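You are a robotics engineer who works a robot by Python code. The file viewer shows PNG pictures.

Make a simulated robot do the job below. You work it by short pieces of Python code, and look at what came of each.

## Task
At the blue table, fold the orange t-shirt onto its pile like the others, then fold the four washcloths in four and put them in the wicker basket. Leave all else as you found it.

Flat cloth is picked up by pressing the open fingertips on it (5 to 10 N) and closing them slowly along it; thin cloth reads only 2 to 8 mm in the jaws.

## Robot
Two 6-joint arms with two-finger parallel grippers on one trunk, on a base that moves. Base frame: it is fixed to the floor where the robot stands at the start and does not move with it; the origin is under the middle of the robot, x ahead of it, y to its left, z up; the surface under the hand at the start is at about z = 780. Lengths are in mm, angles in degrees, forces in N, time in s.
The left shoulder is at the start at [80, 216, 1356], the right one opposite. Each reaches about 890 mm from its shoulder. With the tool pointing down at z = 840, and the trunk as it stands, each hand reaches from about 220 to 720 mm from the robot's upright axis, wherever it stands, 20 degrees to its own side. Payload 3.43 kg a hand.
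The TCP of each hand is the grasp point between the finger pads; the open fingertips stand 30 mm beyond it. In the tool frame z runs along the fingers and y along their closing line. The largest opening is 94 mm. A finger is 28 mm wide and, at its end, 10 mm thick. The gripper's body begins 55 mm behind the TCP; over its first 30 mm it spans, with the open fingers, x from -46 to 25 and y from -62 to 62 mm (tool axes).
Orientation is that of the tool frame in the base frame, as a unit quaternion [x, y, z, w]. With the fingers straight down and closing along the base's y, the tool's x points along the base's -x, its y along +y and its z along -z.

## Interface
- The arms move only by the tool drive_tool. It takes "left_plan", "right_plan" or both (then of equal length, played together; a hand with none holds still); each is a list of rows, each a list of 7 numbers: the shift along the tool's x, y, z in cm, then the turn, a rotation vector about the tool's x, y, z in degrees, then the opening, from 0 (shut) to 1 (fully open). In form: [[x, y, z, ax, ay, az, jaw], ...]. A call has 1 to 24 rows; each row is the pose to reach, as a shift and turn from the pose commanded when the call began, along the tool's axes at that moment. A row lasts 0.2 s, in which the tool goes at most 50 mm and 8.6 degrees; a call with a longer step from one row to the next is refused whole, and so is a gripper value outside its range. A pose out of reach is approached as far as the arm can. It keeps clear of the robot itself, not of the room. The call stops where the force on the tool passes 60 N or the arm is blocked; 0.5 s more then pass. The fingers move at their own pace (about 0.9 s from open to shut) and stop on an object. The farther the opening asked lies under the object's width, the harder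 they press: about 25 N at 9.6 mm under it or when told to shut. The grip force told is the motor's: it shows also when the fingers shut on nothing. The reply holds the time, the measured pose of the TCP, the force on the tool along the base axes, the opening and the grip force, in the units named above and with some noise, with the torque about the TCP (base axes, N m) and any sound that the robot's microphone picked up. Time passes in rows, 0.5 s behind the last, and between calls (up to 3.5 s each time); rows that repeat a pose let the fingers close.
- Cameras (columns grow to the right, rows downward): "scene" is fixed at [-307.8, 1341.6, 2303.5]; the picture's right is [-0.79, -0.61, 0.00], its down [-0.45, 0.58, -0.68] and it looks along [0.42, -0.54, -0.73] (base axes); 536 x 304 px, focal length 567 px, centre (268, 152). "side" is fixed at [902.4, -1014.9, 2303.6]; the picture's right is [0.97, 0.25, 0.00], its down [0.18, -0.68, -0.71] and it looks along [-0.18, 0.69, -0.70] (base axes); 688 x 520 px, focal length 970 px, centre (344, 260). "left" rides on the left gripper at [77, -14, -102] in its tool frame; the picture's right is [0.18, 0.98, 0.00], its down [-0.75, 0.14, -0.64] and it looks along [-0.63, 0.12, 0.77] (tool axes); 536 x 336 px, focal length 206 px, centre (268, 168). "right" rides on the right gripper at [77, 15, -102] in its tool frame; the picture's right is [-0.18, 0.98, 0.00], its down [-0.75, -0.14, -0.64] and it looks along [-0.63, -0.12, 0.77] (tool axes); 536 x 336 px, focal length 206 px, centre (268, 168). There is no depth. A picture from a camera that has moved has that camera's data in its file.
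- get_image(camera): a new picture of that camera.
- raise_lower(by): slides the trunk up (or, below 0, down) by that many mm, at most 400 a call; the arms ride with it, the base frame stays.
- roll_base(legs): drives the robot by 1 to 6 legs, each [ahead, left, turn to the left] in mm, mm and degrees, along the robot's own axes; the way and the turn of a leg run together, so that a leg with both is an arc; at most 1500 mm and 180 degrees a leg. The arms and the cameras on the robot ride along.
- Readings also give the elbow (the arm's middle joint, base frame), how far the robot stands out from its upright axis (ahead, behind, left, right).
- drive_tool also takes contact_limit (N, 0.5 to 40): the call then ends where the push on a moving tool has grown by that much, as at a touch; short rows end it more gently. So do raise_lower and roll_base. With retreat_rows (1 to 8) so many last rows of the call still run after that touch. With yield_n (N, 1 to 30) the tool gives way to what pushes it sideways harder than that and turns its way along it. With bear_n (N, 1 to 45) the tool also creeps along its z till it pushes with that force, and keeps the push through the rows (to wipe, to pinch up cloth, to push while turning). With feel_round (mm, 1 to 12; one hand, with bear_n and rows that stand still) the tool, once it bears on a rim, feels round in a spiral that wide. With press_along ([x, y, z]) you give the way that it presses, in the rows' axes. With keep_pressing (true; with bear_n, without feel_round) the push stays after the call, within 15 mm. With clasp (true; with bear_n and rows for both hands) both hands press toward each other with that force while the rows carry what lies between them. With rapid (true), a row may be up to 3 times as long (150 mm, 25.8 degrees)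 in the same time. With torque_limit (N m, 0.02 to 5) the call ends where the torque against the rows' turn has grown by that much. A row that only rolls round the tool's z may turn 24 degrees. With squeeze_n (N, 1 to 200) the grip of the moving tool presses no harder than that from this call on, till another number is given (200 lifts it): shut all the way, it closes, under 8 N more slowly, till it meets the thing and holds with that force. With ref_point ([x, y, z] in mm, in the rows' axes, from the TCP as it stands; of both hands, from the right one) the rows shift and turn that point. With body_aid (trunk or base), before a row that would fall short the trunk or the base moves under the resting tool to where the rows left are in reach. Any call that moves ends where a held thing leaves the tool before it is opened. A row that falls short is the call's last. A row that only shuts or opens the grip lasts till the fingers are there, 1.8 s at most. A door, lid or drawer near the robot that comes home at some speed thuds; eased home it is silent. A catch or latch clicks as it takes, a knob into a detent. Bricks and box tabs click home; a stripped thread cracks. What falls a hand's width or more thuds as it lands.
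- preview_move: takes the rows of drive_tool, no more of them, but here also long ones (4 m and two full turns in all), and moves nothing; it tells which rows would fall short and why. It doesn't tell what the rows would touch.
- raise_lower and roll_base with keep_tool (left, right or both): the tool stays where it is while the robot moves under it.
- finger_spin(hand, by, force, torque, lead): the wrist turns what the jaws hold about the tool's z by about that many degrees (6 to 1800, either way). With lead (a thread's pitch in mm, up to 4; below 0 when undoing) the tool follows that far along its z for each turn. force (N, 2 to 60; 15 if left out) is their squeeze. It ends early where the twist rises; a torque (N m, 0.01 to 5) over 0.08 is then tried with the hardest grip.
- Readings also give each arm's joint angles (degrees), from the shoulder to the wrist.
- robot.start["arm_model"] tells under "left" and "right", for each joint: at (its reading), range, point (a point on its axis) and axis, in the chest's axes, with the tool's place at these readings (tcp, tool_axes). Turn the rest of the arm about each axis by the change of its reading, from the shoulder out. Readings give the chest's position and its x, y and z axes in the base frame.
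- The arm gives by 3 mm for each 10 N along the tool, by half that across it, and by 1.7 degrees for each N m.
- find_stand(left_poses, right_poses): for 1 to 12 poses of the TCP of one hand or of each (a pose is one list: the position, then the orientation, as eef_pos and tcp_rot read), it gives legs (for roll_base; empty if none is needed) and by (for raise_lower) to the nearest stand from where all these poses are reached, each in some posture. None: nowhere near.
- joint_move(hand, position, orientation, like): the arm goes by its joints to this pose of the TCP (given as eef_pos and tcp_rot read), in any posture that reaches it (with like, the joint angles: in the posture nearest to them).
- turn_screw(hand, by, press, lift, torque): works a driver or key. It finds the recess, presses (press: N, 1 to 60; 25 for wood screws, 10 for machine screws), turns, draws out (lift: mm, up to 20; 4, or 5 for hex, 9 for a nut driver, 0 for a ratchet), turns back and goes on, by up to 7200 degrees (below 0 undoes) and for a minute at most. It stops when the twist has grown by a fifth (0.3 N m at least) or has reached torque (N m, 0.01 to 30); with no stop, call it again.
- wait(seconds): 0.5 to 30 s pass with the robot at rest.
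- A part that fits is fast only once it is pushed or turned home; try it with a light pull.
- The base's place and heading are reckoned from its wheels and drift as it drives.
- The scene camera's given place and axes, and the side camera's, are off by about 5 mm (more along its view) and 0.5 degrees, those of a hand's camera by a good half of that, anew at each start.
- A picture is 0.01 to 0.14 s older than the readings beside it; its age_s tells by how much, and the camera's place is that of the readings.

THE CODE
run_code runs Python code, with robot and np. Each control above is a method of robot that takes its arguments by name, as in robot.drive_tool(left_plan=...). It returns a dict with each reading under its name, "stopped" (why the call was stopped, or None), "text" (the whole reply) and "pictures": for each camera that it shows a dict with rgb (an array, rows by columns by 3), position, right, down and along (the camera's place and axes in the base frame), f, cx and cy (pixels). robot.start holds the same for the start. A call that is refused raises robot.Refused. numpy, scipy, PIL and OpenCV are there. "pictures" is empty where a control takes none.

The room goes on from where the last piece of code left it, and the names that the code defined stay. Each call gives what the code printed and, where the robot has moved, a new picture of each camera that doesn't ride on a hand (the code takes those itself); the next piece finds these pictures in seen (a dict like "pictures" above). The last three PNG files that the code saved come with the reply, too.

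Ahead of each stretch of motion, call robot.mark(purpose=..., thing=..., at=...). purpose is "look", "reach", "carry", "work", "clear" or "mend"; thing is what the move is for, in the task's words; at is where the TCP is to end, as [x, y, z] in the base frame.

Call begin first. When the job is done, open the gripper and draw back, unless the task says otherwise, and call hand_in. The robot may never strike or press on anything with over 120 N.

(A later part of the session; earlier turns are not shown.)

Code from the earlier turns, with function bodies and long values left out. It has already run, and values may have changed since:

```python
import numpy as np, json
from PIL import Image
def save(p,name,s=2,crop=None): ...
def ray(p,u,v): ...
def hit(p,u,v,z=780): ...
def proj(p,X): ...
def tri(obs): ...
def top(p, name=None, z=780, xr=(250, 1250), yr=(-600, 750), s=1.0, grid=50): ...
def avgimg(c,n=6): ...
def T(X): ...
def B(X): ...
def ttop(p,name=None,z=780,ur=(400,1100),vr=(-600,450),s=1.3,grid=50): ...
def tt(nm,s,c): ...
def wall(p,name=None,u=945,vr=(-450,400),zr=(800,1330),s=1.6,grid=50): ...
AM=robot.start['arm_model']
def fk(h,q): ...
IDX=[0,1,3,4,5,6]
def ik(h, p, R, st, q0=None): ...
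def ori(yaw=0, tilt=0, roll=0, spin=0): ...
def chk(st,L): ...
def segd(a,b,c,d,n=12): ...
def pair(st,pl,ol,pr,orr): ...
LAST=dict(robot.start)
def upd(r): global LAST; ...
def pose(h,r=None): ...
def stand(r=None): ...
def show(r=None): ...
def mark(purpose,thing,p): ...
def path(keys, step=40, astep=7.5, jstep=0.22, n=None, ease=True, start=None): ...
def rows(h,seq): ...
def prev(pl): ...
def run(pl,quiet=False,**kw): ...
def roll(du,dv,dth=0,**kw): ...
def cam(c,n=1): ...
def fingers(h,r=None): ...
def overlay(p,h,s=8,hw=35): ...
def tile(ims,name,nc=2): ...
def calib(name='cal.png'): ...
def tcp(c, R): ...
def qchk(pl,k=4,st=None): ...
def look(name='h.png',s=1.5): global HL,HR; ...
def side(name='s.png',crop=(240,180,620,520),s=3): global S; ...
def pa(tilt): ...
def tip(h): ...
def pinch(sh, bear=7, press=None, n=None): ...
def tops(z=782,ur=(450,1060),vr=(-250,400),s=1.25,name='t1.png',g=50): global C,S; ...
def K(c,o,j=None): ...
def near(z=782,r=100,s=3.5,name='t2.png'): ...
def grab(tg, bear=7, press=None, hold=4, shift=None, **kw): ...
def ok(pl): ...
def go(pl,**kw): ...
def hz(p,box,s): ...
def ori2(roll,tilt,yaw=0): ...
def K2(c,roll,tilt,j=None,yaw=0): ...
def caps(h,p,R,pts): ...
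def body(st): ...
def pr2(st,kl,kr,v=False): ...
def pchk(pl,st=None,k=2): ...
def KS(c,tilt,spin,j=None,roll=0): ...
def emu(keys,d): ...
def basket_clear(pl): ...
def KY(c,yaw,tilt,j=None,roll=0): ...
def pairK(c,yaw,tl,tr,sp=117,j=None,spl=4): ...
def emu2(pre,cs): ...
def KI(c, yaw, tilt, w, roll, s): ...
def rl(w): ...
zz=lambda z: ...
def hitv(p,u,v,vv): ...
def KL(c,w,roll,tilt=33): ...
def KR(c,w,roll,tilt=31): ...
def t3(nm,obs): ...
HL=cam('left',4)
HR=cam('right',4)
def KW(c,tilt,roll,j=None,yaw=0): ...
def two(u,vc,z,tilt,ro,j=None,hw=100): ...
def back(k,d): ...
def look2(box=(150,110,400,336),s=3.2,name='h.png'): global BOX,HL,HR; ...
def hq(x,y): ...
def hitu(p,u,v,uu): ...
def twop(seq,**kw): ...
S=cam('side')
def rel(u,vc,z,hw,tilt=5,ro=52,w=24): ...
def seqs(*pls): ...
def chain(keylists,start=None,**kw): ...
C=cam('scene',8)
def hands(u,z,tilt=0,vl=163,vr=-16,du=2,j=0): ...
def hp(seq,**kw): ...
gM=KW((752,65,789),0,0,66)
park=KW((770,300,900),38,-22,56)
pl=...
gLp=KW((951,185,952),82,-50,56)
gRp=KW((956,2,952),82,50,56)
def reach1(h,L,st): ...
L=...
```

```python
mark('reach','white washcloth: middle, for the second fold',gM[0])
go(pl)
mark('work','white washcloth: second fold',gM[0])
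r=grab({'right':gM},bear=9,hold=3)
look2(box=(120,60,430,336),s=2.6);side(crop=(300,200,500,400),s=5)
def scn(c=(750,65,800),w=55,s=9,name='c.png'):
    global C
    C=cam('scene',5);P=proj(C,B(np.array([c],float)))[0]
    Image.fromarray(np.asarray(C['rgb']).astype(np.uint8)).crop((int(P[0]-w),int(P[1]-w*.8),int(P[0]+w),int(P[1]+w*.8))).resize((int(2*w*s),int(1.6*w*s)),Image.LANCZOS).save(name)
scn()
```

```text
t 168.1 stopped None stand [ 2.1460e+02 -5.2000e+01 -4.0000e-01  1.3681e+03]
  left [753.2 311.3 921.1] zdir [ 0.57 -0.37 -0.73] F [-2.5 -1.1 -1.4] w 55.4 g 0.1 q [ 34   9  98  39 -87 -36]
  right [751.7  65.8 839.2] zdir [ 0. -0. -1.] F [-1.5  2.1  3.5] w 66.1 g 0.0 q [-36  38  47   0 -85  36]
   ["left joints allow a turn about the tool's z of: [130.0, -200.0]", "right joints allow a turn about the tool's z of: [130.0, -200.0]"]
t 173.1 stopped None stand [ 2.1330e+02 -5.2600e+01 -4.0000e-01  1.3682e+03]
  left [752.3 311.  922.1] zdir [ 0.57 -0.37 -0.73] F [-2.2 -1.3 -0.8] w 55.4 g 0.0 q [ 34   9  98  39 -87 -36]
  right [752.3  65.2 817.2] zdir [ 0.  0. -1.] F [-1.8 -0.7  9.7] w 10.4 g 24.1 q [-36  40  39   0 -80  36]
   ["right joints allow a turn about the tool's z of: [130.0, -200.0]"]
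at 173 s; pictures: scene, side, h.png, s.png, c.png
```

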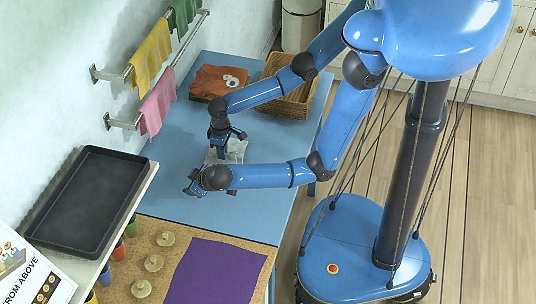

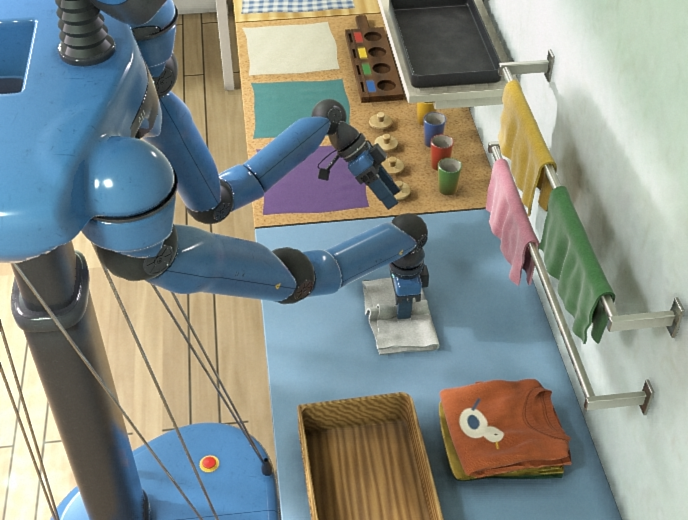

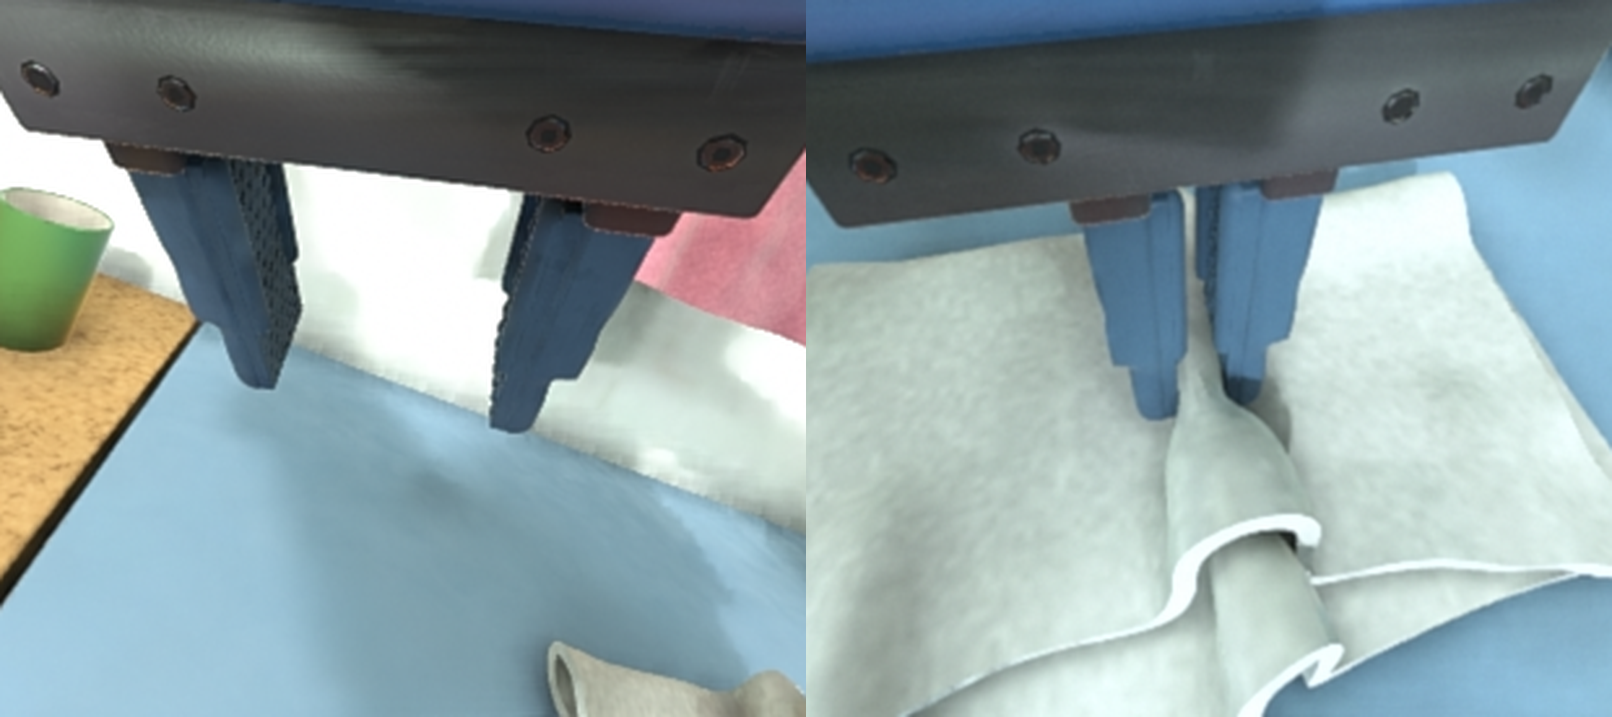

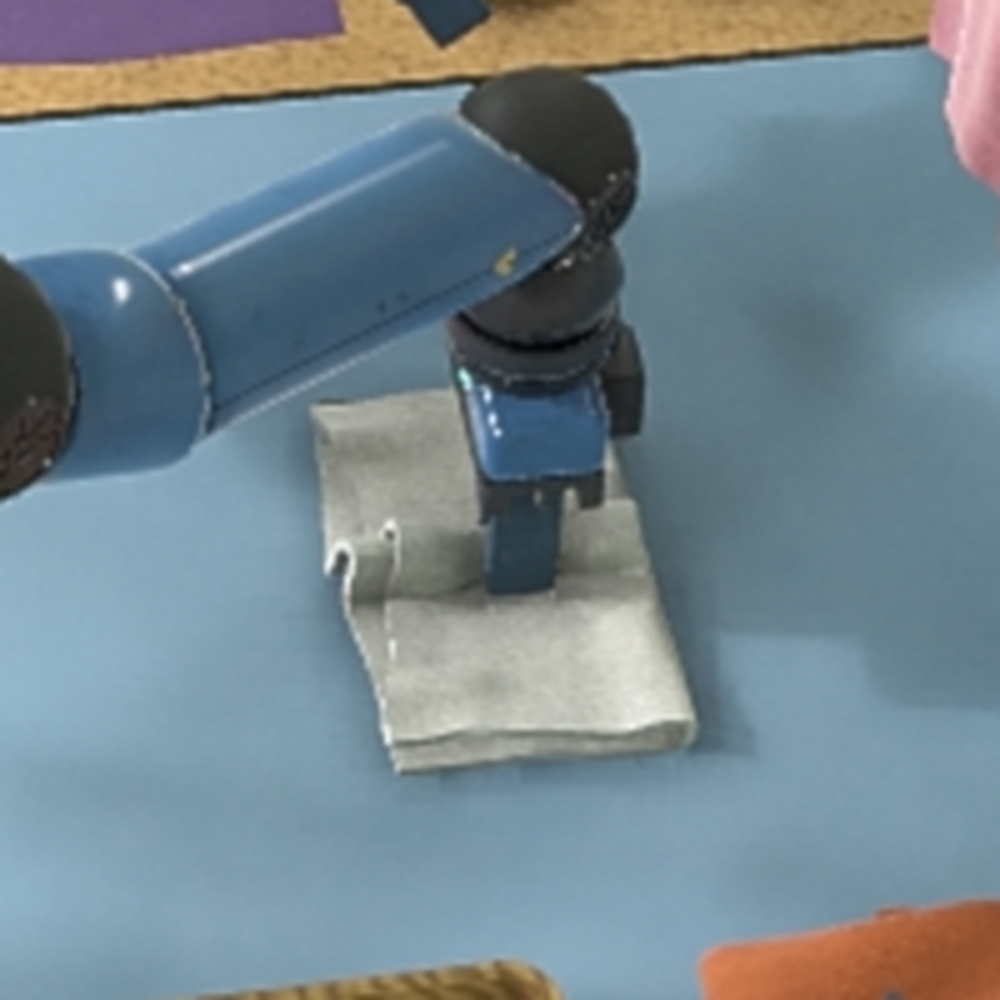

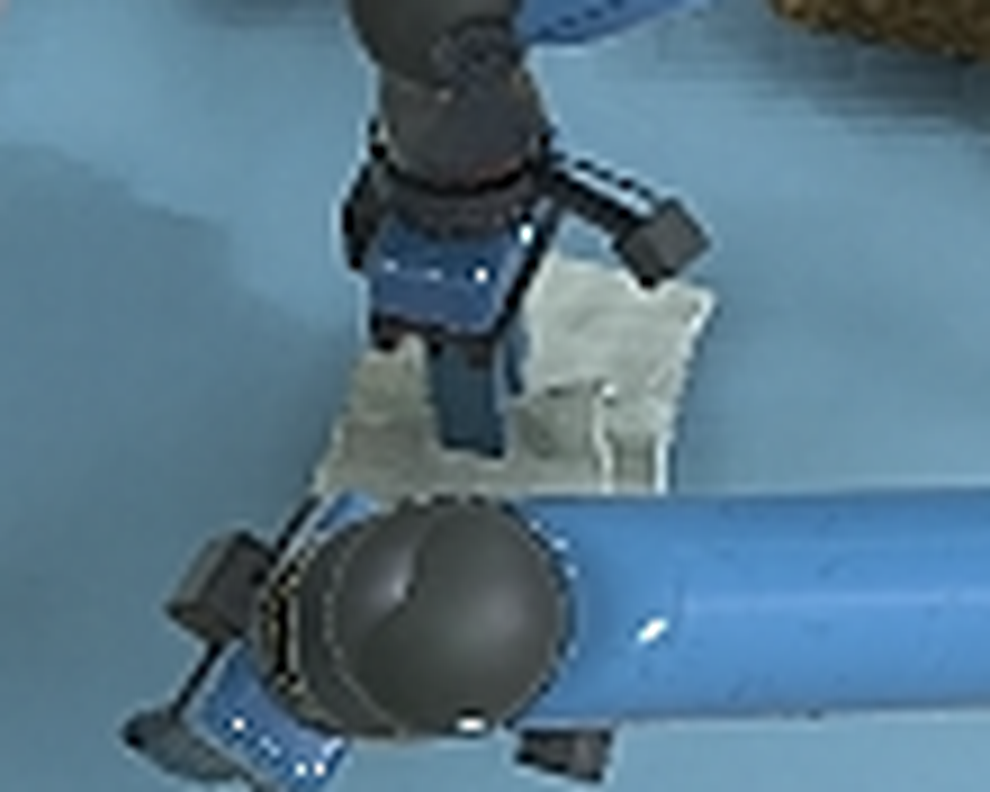

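```python
pl=path({'right':[KW((752,65,840),0,0,0),KW((748,62,925),2,0,0)]},step=24)
go(pl)
def look1(h='right',name='h.png',box=(90,60,446,336),s=3):
    global HL,HR,BOX
    p=cam(h,3)
    if h=='right': HR=p
    else: HL=p
    Image.fromarray(np.asarray(p['rgb'])[::-1,::-1].copy().astype(np.uint8)).crop(box).resize((int((box[2]-box[0])*s),int((box[3]-box[1])*s)),Image.LANCZOS).save(name)
look2(box=(120,60,536,336),s=2.2);side(crop=(300,200,500,400),s=5);scn((750,65,870))
```

```text
t 174.9 stopped None stand [ 2.1440e+02 -5.2200e+01 -4.0000e-01  1.3681e+03]
  left [753.1 311.3 921.5] zdir [ 0.57 -0.37 -0.73] F [-2.5 -1.7 -0.5] w 55.4 g 0.1 q [ 34   9  98  39 -87 -36]
  right [747.2  61.4 952.1] zdir [ 0.03 -0.   -1.  ] F [-1.2 -1.5  1.9] w 10.1 g 23.8 q [ -37   36   72   -1 -106   36]
   ["right joints allow a turn about the tool's z of: [130.0, -200.0]"]
at 176 s; pictures: scene, side, h.png, s.png, c.png
```

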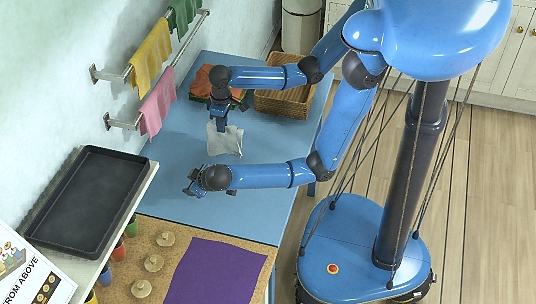

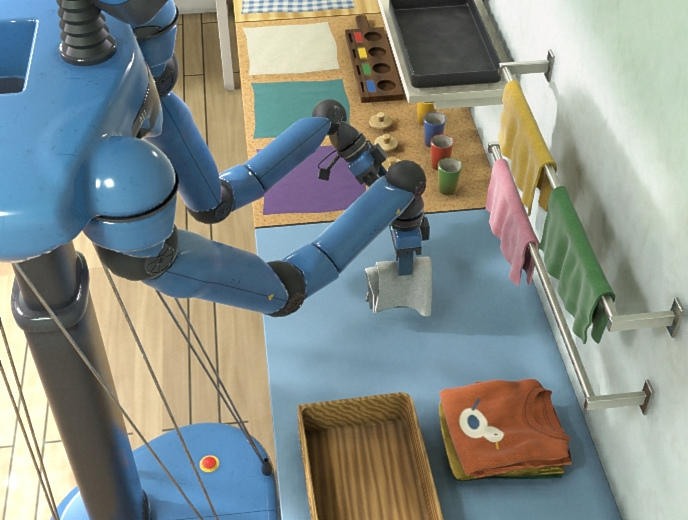

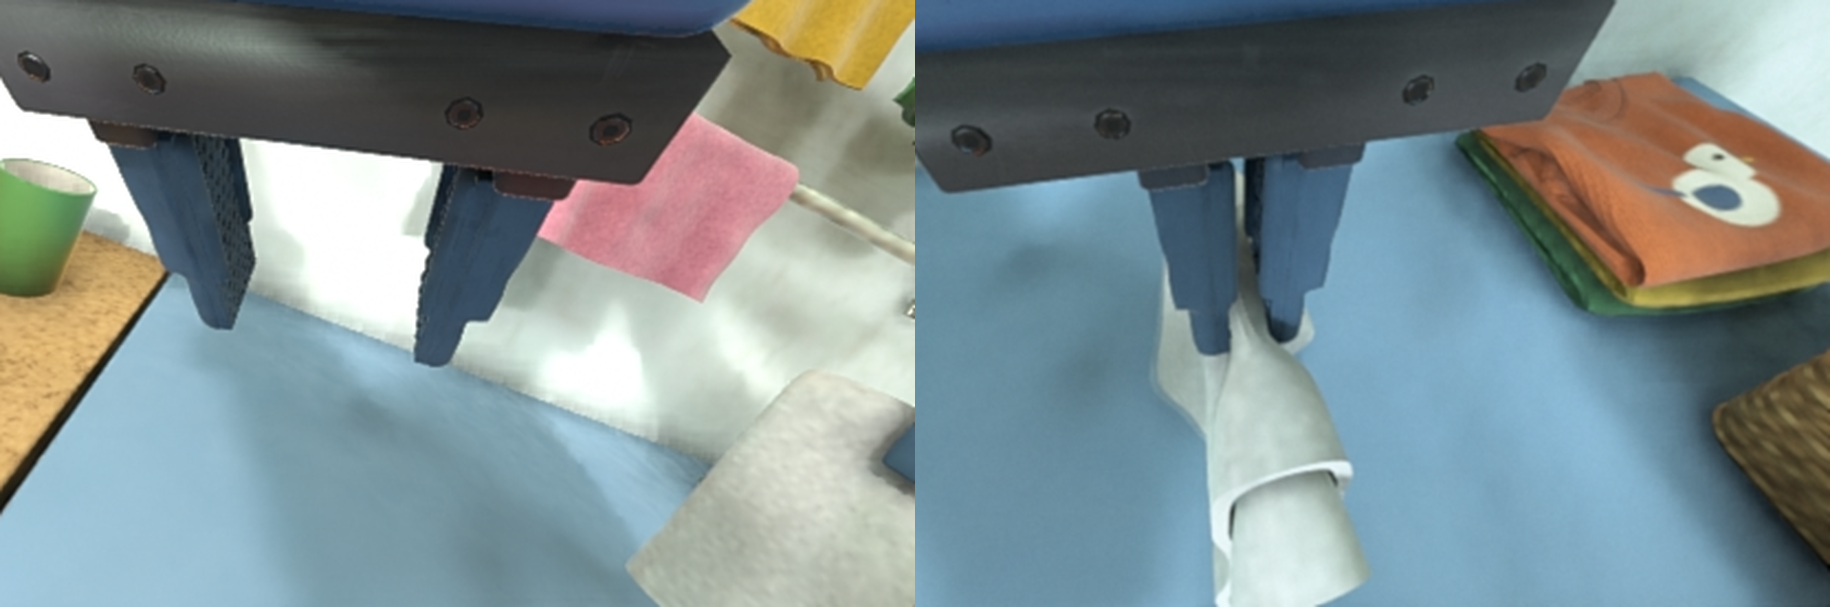

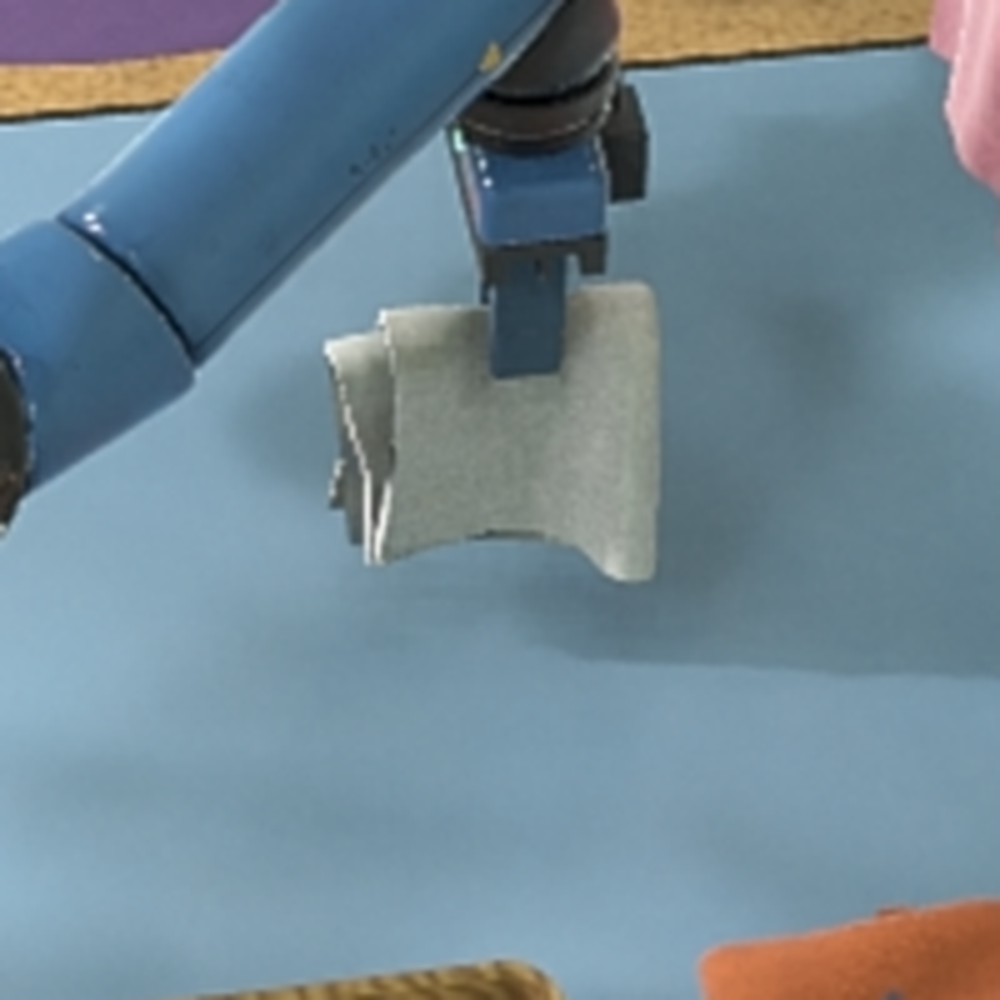

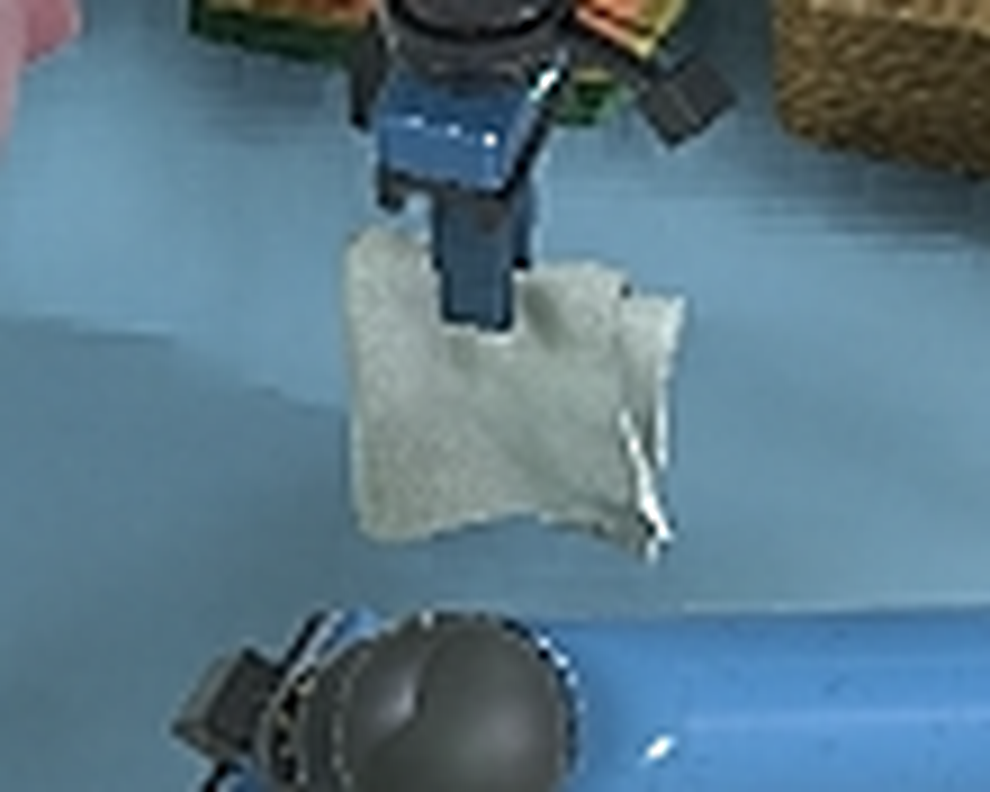

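```python
sp=lambda x,y:(S,300+x/5,200+y/5)
t3('far bottom right half',[sp(630,578),hq(1308,338)])
t3('spine near end',[sp(385,318),hq(1335,468)])
for v in (35,45,55):
    print(v,[hitv(S,*sp(*q)[1:],v).round() for q in [(372,565),(630,580),(500,535),(655,285),(326,343)]])
S=cam('side',6);save(S,'s.png',5,(285,375,470,520))
C=cam('scene',6);save(C,'c.png',9,(240,40,345,130))
```

```text
far bottom right half [787.  18. 828.] [[-1.7, 1.0], [1.4, 3.0]]
spine near end [690.  54. 956.] [[-1.1, 0.3], [1.6, 5.3]]
35 [array([687.,  35., 833.]), array([795.,  35., 810.]), array([739.,  35., 844.]), array([794.,  35., 981.]), array([666.,  35., 964.])]
45 [array([689.,  45., 822.]), array([797.,  45., 798.]), array([741.,  45., 833.]), array([797.,  45., 971.]), array([667.,  45., 954.])]
55 [array([690.,  55., 811.]), array([800.,  55., 787.]), array([743.,  55., 822.]), array([799.,  55., 961.]), array([669.,  55., 944.])]
at 176 s; pictures: s.png, c.png
```

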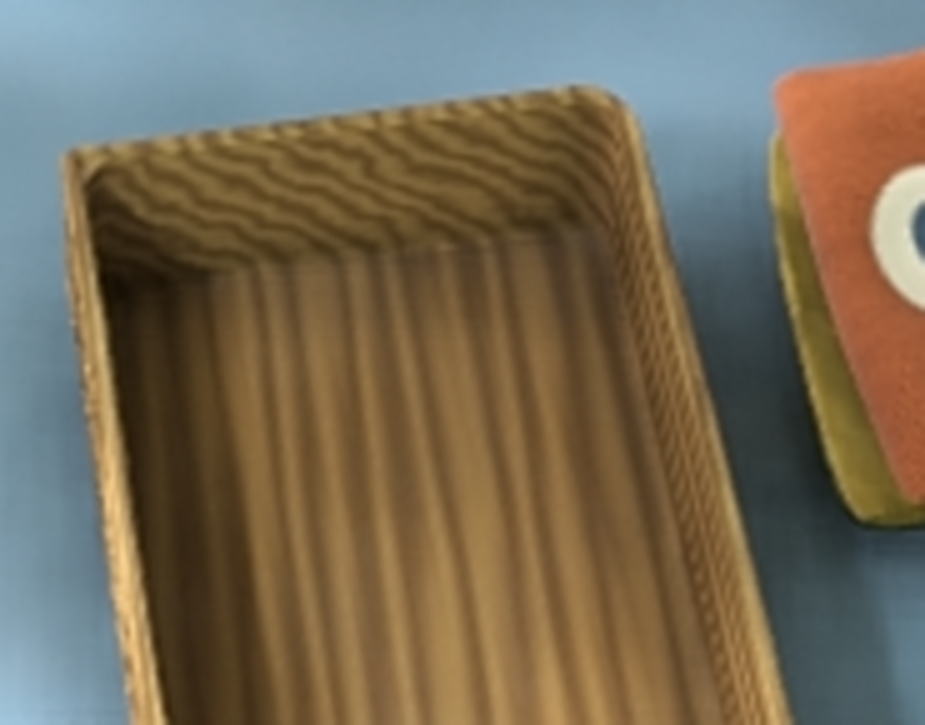

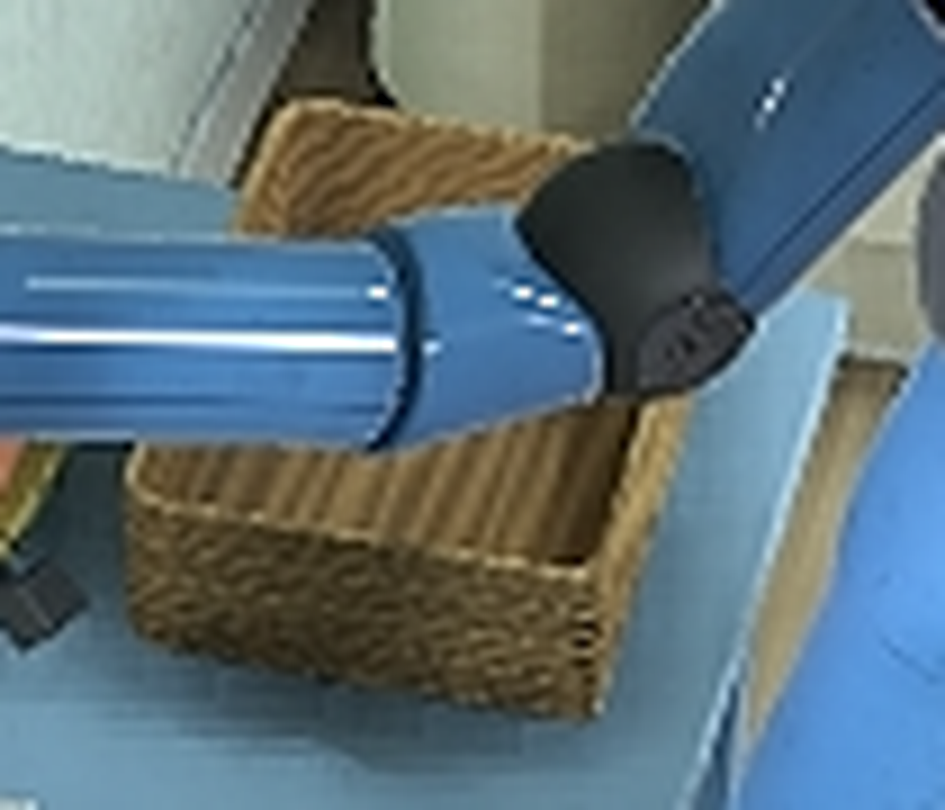

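```python
sq=lambda x,y:(285+x/5,375+y/5)
for q in [(350,262),(200,280),(560,235)]: print('junction',[hitv(S,*sq(*q),v).round() for v in (-205,-210,-215)])
for q in [(350,128),(350,114),(85,400),(112,400),(690,400),(715,400)]: print('rim',T(hit(S,*sq(*q),z=872)).round())
for q in [(625,300),(680,600)]: print('floor',T(hit(S,*sq(*q),z=788)).round())
print(T(hit(C,240+450/9,40+120/9,z=872)).round(),T(hit(C,240+450/9,40+133/9,z=872)).round())
def handpts(j):
    w=j*47
    P_=[[x,y,z] for x in np.linspace(-46,25,5) for y in np.linspace(-62,62,9) for z in (-55,-70,-85)]+[[x,y,z] for x in np.linspace(-46,25,4) for y in np.linspace(-54,54,7) for z in (-100,-115)]
    P_+=[[x,y,z] for x in(-65,) for y in(-16,16) for z in(-100,-135)]+[[x,y,z] for x in(68,100) for y in(-32,0,32) for z in(-90,-125)]+[[37*np.cos(a),37*np.sin(a),z] for a in np.arange(0,6.28,.5) for z in np.linspace(-120,-230,8)]
    for s in(-1,1):
        for z in np.linspace(30,-55,12):
            t=10+max(0,(10-z))*0.22
            P_+=[[x,s*(w+y),z] for x in(-14,14) for y in(0,t)]
    return np.array(P_,float)
WALLS=[((500,-212,700),(722,-198,872)),((500,-495,700),(722,-481,872)),((500,-495,700),(514,-198,872)),((708,-495,700),(722,-198,872))]
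def wall_clear(pl,h='right'):
    out=[]
    for p,R,j in pl[h]:
        W=p+handpts(max(j,0.11))@R.T
        out.append(int(min(np.linalg.norm(np.maximum(0,np.maximum(np.array(a)-W,W-np.array(b))),axis=1).min() for a,b in WALLS)))
    return out
UB=618
carry=path({'right':[KW(c,t,ro,0) for c,t,ro in [((715,-40,975),14,0),((655,-170,1003),25,0),((628,-330,1003),26,0),((UB+4,-470,998),20,-5),((UB,-548,962),10,-16),((UB,-548,915),3,-28)]]},step=44)
inn=path({'right':[KW(c,t,ro,0) for c,t,ro in [((UB,-492,897),2,-33),((UB,-440,880),1,-35),((UB,-392,838),0,-35),((UB,-368,812),0,-33)]]},step=24,start={'right':carry['right'][-1]})
print(wall_clear(carry),wall_clear(inn));qchk(seqs(carry,inn),k=3);prev(seqs(carry,inn))
```

```text
junction [array([ 617., -205.,  783.]), array([ 616., -210.,  790.]), array([ 615., -215.,  798.])]
junction [array([ 560., -205.,  781.]), array([ 559., -210.,  788.]), array([ 559., -215.,  796.])]
junction [array([ 697., -205.,  787.]), array([ 696., -210.,  794.]), array([ 695., -215.,  802.])]
rim [ 616. -209.  872.]
rim [ 616. -202.  872.]
rim [ 509. -314.  872.]
rim [ 518. -315.  872.]
rim [ 718. -339.  872.]
rim [ 727. -340.  872.]
floor [ 716. -238.  788.]
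floor [ 715. -367.  788.]
[ 652. -485.  872.] [ 649. -476.  872.]
[226, 205, 184, 164, 147, 134, 126, 125, 126, 139, 152, 151, 131, 122, 112, 98, 85, 69, 52] [40, 28, 19, 17, 25, 34, 49, 45, 43, 33, 23]
right 0 [738.  34. 970.] e0 [ -36.   31.   84.   -3. -110.   34.] elb [ 470. -142. 1076.] wr [ 718.   34. 1174.]
right 3 [ 700.  -55. 1009.] e2 [ -32.   17.  112.   -9. -115.   26.] elb [ 414. -195. 1033.] wr [ 644.  -56. 1205.]
right 6 [ 645. -161. 1030.] e0 [ -22.    1.  136.  -10. -114.   16.] elb [ 335. -252. 1007.] wr [ 559. -161. 1216.]
right 9 [ 618. -290. 1030.] e0 [   5.   -6.  144.    2. -112.   -4.] elb [ 289. -268. 1004.] wr [ 528. -290. 1214.]
right 12 [ 612. -422. 1028.] e3 [  31.   -0.  138.   11. -115.  -24.] elb [ 322. -287. 1006.] wr [ 530. -412. 1214.]
right 15 [ 613. -533. 1001.] e0 [  38.    8.  123.   -3. -113.  -38.] elb [ 363. -324. 1015.] wr [ 570. -487. 1196.]
right 18 [ 617. -534.  941.] e0 [  28.    3.  114.  -23. -100.  -35.] elb [ 344. -296. 1009.] wr [ 607. -438. 1122.]
right 21 [ 617. -486.  926.] e0 [ 18.  -1. 115. -30. -99. -27.] elb [ 321. -278. 1005.] wr [ 610. -377. 1099.]
right 24 [ 618. -420.  903.] e0 [   6.   -4.  113.  -35. -101.  -15.] elb [ 304. -270. 1004.] wr [ 615. -303. 1071.]
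right 27 [ 618. -373.  860.] e0 [  -3.   -5.  106.  -36. -100.   -4.] elb [ 300. -268. 1004.] wr [ 618. -255. 1028.]
right 29 [ 618. -352.  837.] e0 [ -5.  -5. 102. -33. -99.   0.] elb [ 300. -268. 1004.] wr [ 618. -240. 1009.]
N 30 right hand would fall short: row 11, 12 (row 11: joint 5 at its end (1 is at the shoulder); short by 41.0 mm and 3.0 degrees; another posture of the arm reaches the last pose; with body_aid the robot looks for a place from which the rows are in reach)
at 176 s; pictures: scene, side
```

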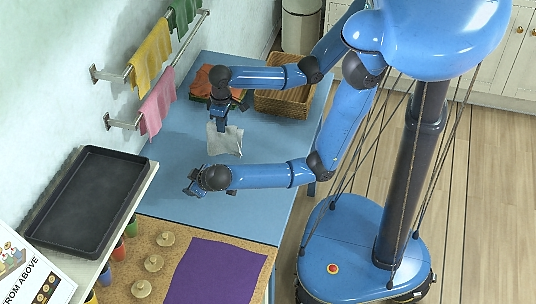

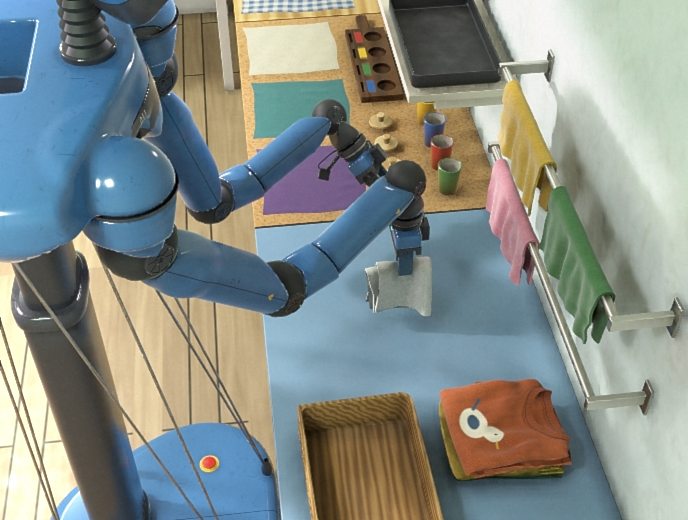

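```python
UB=628
carry=path({'right':[KW(c,t,ro,0) for c,t,ro in [((735,-40,972),12,0),((705,-170,998),20,0),((690,-330,999),20,0),((664,-470,994),17,-5),((UB+6,-548,960),9,-16),((UB,-548,915),3,-28)]]},step=44)
qchk(carry,k=3);print(wall_clear(carry))
mark('carry','white washcloth into the wicker basket',(UB,-352,837))
go(carry)
look1();scn((620,-480,860),w=60,s=8);side(crop=(285,375,470,520),s=5)
```

```text
right 0 [743.  34. 969.] e0 [ -35.   32.   82.   -3. -110.   34.] elb [ 474. -141. 1079.] wr [ 725.   34. 1173.]
right 3 [ 724.  -58. 1006.] e1 [ -29.   21.  107.   -7. -115.   25.] elb [ 435. -191. 1042.] wr [ 676.  -59. 1205.]
right 6 [ 695. -170. 1026.] e4 [ -17.    9.  126.   -6. -115.   13.] elb [ 383. -242. 1016.] wr [ 622. -170. 1216.]
right 9 [ 683. -297. 1027.] e6 [   5.    5.  131.    2. -115.   -4.] elb [ 364. -275. 1011.] wr [ 609. -297. 1215.]
right 12 [ 665. -422. 1025.] e9 [  25.    7.  128.    6. -115.  -21.] elb [ 368. -304. 1014.] wr [ 595. -411. 1212.]
right 15 [ 633. -533.  999.] e0 [  35.   11.  119.   -5. -113.  -37.] elb [ 378. -330. 1020.] wr [ 595. -487. 1195.]
right 18 [ 627. -534.  941.] e0 [  27.    5.  112.  -24. -100.  -35.] elb [ 352. -299. 1010.] wr [ 617. -438. 1122.]
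[226, 204, 182, 160, 142, 128, 121, 121, 124, 125, 126, 127, 128, 119, 109, 96, 84, 69, 52]
Traceback (most recent call last):
  File "code93", line 5, in <module>
    go(carry)
    ~~^^^^^^^
  File "code24", line 9, in go
    ok(pl);return run(pl,**kw)
    ~~^^^^
  File "code24", line 7, in ok
    if 'every row is in reach' not in t: raise RuntimeError(t)
                                         ^^^^^^^^^^^^^^^^^^^^^
RuntimeError: right hand would fall short: row 7, 8, 9, 10, 11, 12, 13, 14, 15 (row 7: joint 5 at its end (1 is at the shoulder); short by 41.0 mm and 1.0 degrees; another posture of the arm reaches the last pose; with body_aid the robot looks for a place from which the rows are in reach)
at 176 s; pictures: scene, side
```

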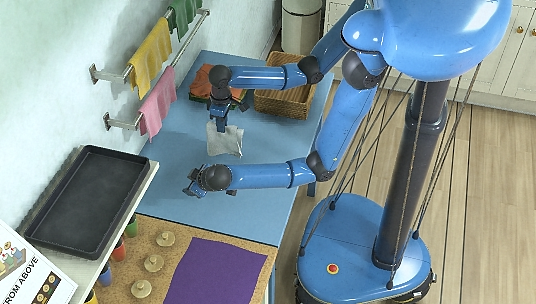

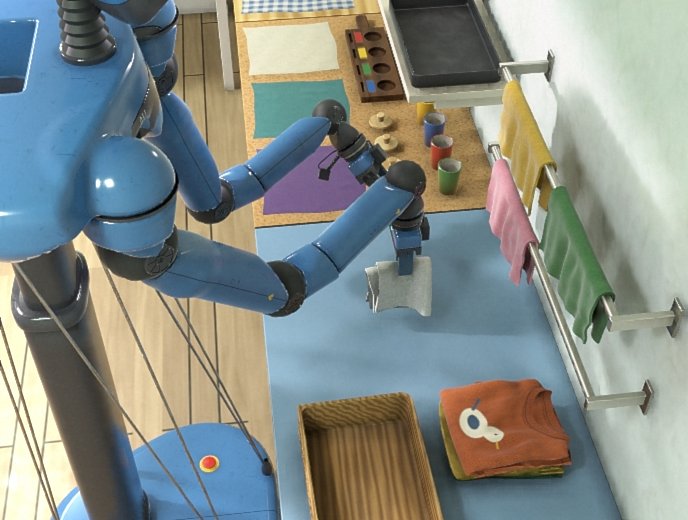

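```python
carry=path({'right':[KW(c,t,ro,0) for c,t,ro in [((738,-40,970),15,0),((708,-170,997),25,0),((692,-330,997),26,0),((664,-470,988),22,-6),((UB+6,-548,956),11,-17),((UB,-548,915),3,-28)]]},step=44)
qchk(carry,k=3)
go(carry)
look1();scn((620,-480,860),w=60,s=8);side(crop=(285,375,470,520),s=5)
```

```text
right 0 [743.  33. 968.] e0 [ -36.   31.   83.   -4. -109.   34.] elb [ 472. -143. 1077.] wr [ 721.   33. 1172.]
right 3 [ 725.  -61. 1005.] e0 [ -30.   19.  109.   -9. -112.   25.] elb [ 425. -195. 1037.] wr [ 665.  -61. 1201.]
right 6 [ 695. -173. 1024.] e0 [ -17.    7.  128.   -7. -111.   13.] elb [ 367. -246. 1012.] wr [ 608. -173. 1210.]
right 9 [ 682. -302. 1024.] e0 [   6.    2.  133.    3. -110.   -5.] elb [ 345. -274. 1008.] wr [ 592. -302. 1208.]
right 12 [ 662. -429. 1020.] e0 [  27.    5.  129.    8. -111.  -22.] elb [ 355. -301. 1011.] wr [ 579. -417. 1207.]
right 15 [ 631. -533.  993.] e0 [  36.    9.  120.   -4. -110.  -37.] elb [ 367. -323. 1016.] wr [ 585. -483. 1186.]
right 18 [ 627. -534.  941.] e0 [  27.    5.  112.  -24. -100.  -35.] elb [ 352. -299. 1010.] wr [ 617. -438. 1122.]
t 180.4 stopped None stand [ 2.1440e+02 -5.2400e+01 -4.0000e-01  1.3681e+03]
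  left [753.1 311.  921.5] zdir [ 0.57 -0.37 -0.73] F [-2.5 -0.6 -1. ] w 55.4 g 0.0 q [ 34   9  98  39 -87 -36]
  right [ 624.  -533.2  939.3] zdir [ 0.05 -0.47 -0.88] F [-1.9  0.1  1.1] w 10.4 g 24.3 q [  27    4  113  -23 -100  -34]
   ["right joints allow a turn about the tool's z of: [200.0, -130.0]"]
at 182 s; pictures: scene, side, h.png, c.png, s.png
```

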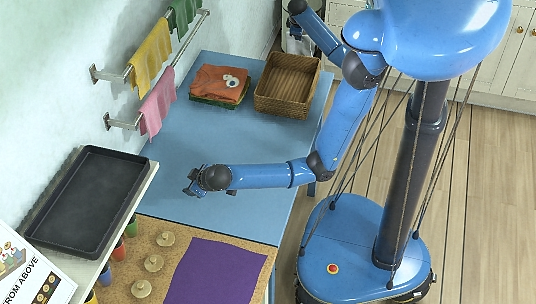

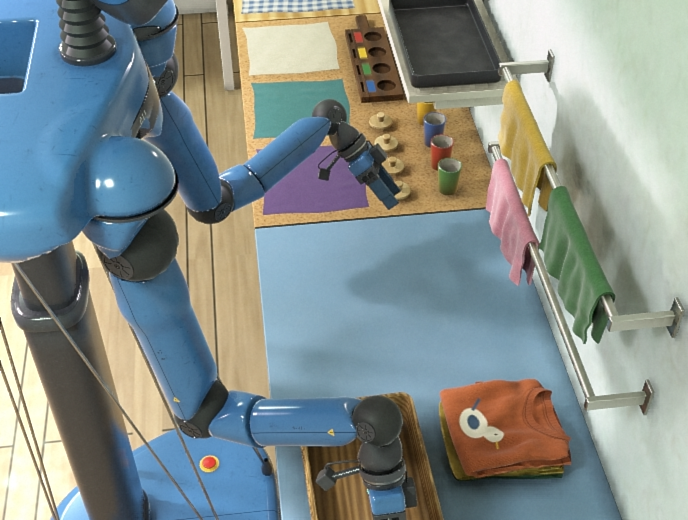

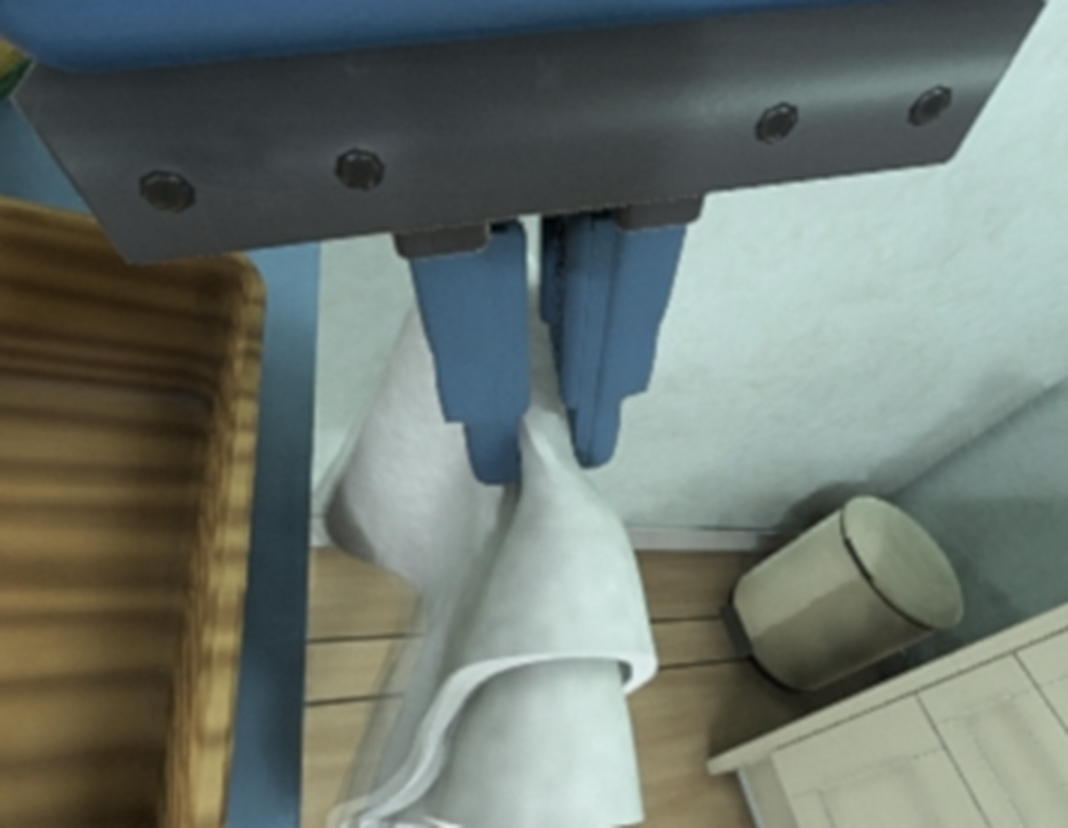

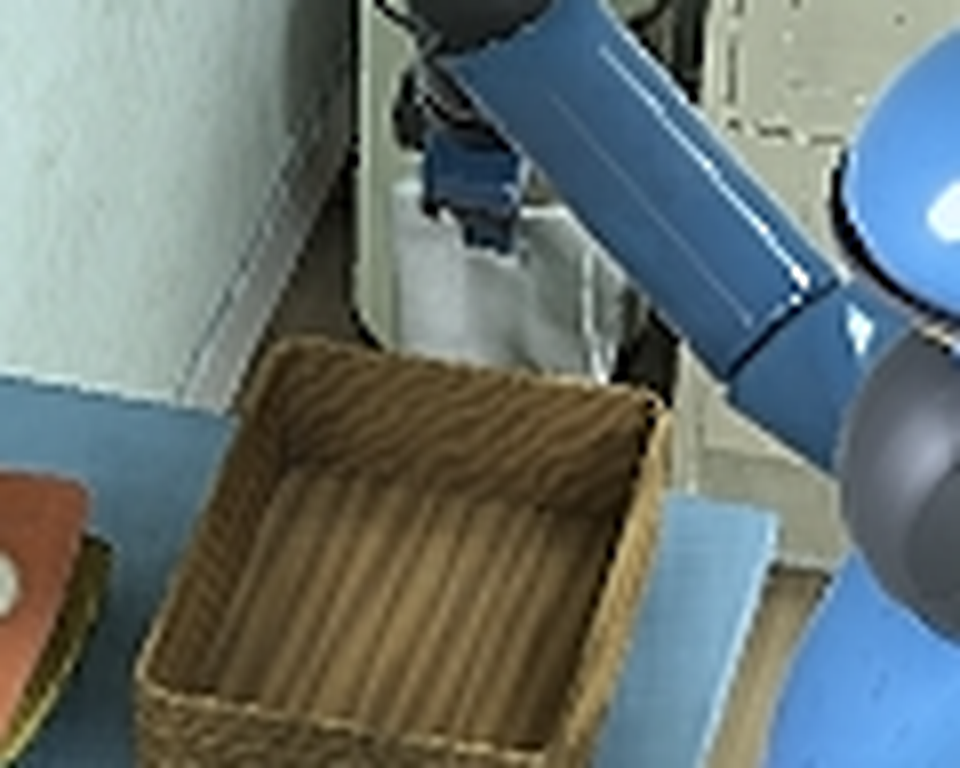

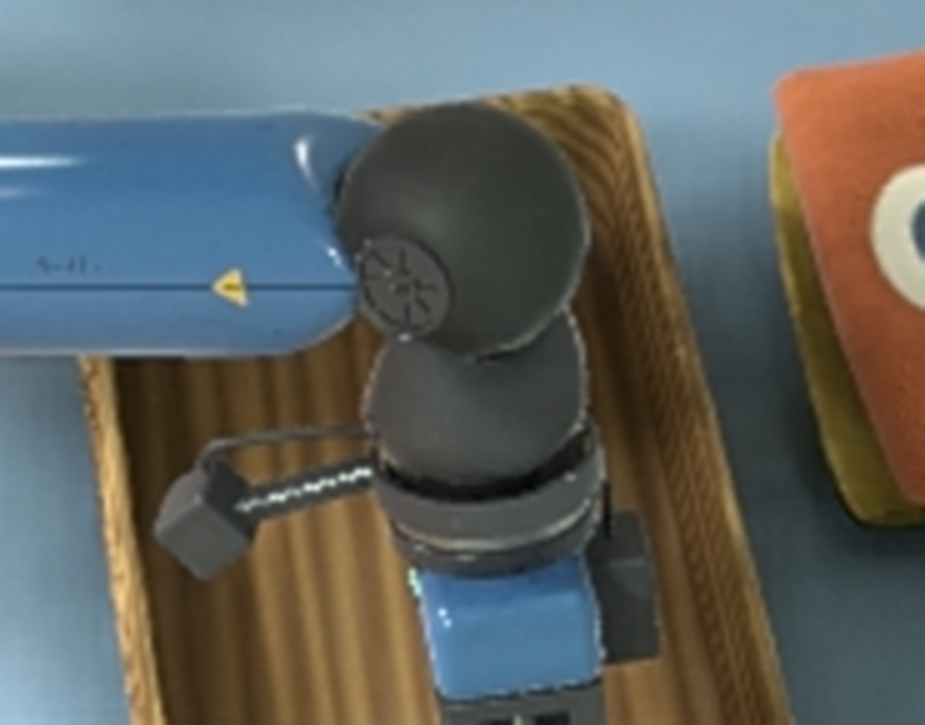

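```python
def h1(x,y,box=(90,60,446,336),s=3,p=None): return (p or HR,536-(box[0]+x/s),336-(box[1]+y/s))
for q in [(213,600),(245,600),(195,800),(228,800),(100,215)]: print(T(hit(*h1(*q),z=872)).round())
for q in [(182,600),(165,800),(100,388)]: print('floor',T(hit(*h1(*q),z=790)).round())
inn=path({'right':[KW(c,t,ro,0) for c,t,ro in [((UB,-492,899),2,-33),((UB,-440,882),1,-35),((UB,-398,848),0,-35),((UB,-370,822),0,-34),((UB,-364,810),0,-33)]]},step=24)
print(wall_clear(inn))
```

```text
[ 602. -484.  872.]
[ 601. -491.  872.]
[ 567. -486.  872.]
[ 566. -491.  872.]
[ 718. -439.  872.]
floor [ 635. -482.  790.]
floor [ 582. -486.  790.]
floor [ 716. -442.  790.]
[38, 27, 20, 20, 27, 37, 42, 35, 34, 34, 25]
at 182 s; pictures: none, as the robot has not moved
```

```python
inn=path({'right':[KW(c,t,ro,0) for c,t,ro in [((UB+2,-492,899),2,-33),((UB+2,-440,882),1,-35),((UB+2,-398,848),0,-35),((UB+2,-371,823),0,-34),((UB+2,-366,810),0,-33)]]},step=24)
go(inn)
look1();scn((620,-400,830),w=50,s=10);side(crop=(285,375,470,520),s=5)
```

```text
t 184.5 stopped None stand [ 2.1430e+02 -5.2500e+01 -4.0000e-01  1.3681e+03]
  left [753.  311.1 921.6] zdir [ 0.57 -0.37 -0.73] F [-2.6 -0.9 -1.2] w 55.4 g 0.0 q [ 34   9  98  39 -87 -36]
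  right [ 630.6 -349.7  835.4] zdir [-0.   -0.54 -0.84] F [0.1 0.5 2.7] w 10.4 g 24.1 q [ -5  -3 100 -33 -99   0]
   ["right joints allow a turn about the tool's z of: [170.0, -170.0]"]
at 185 s; pictures: scene, side, h.png, c.png, s.png
```

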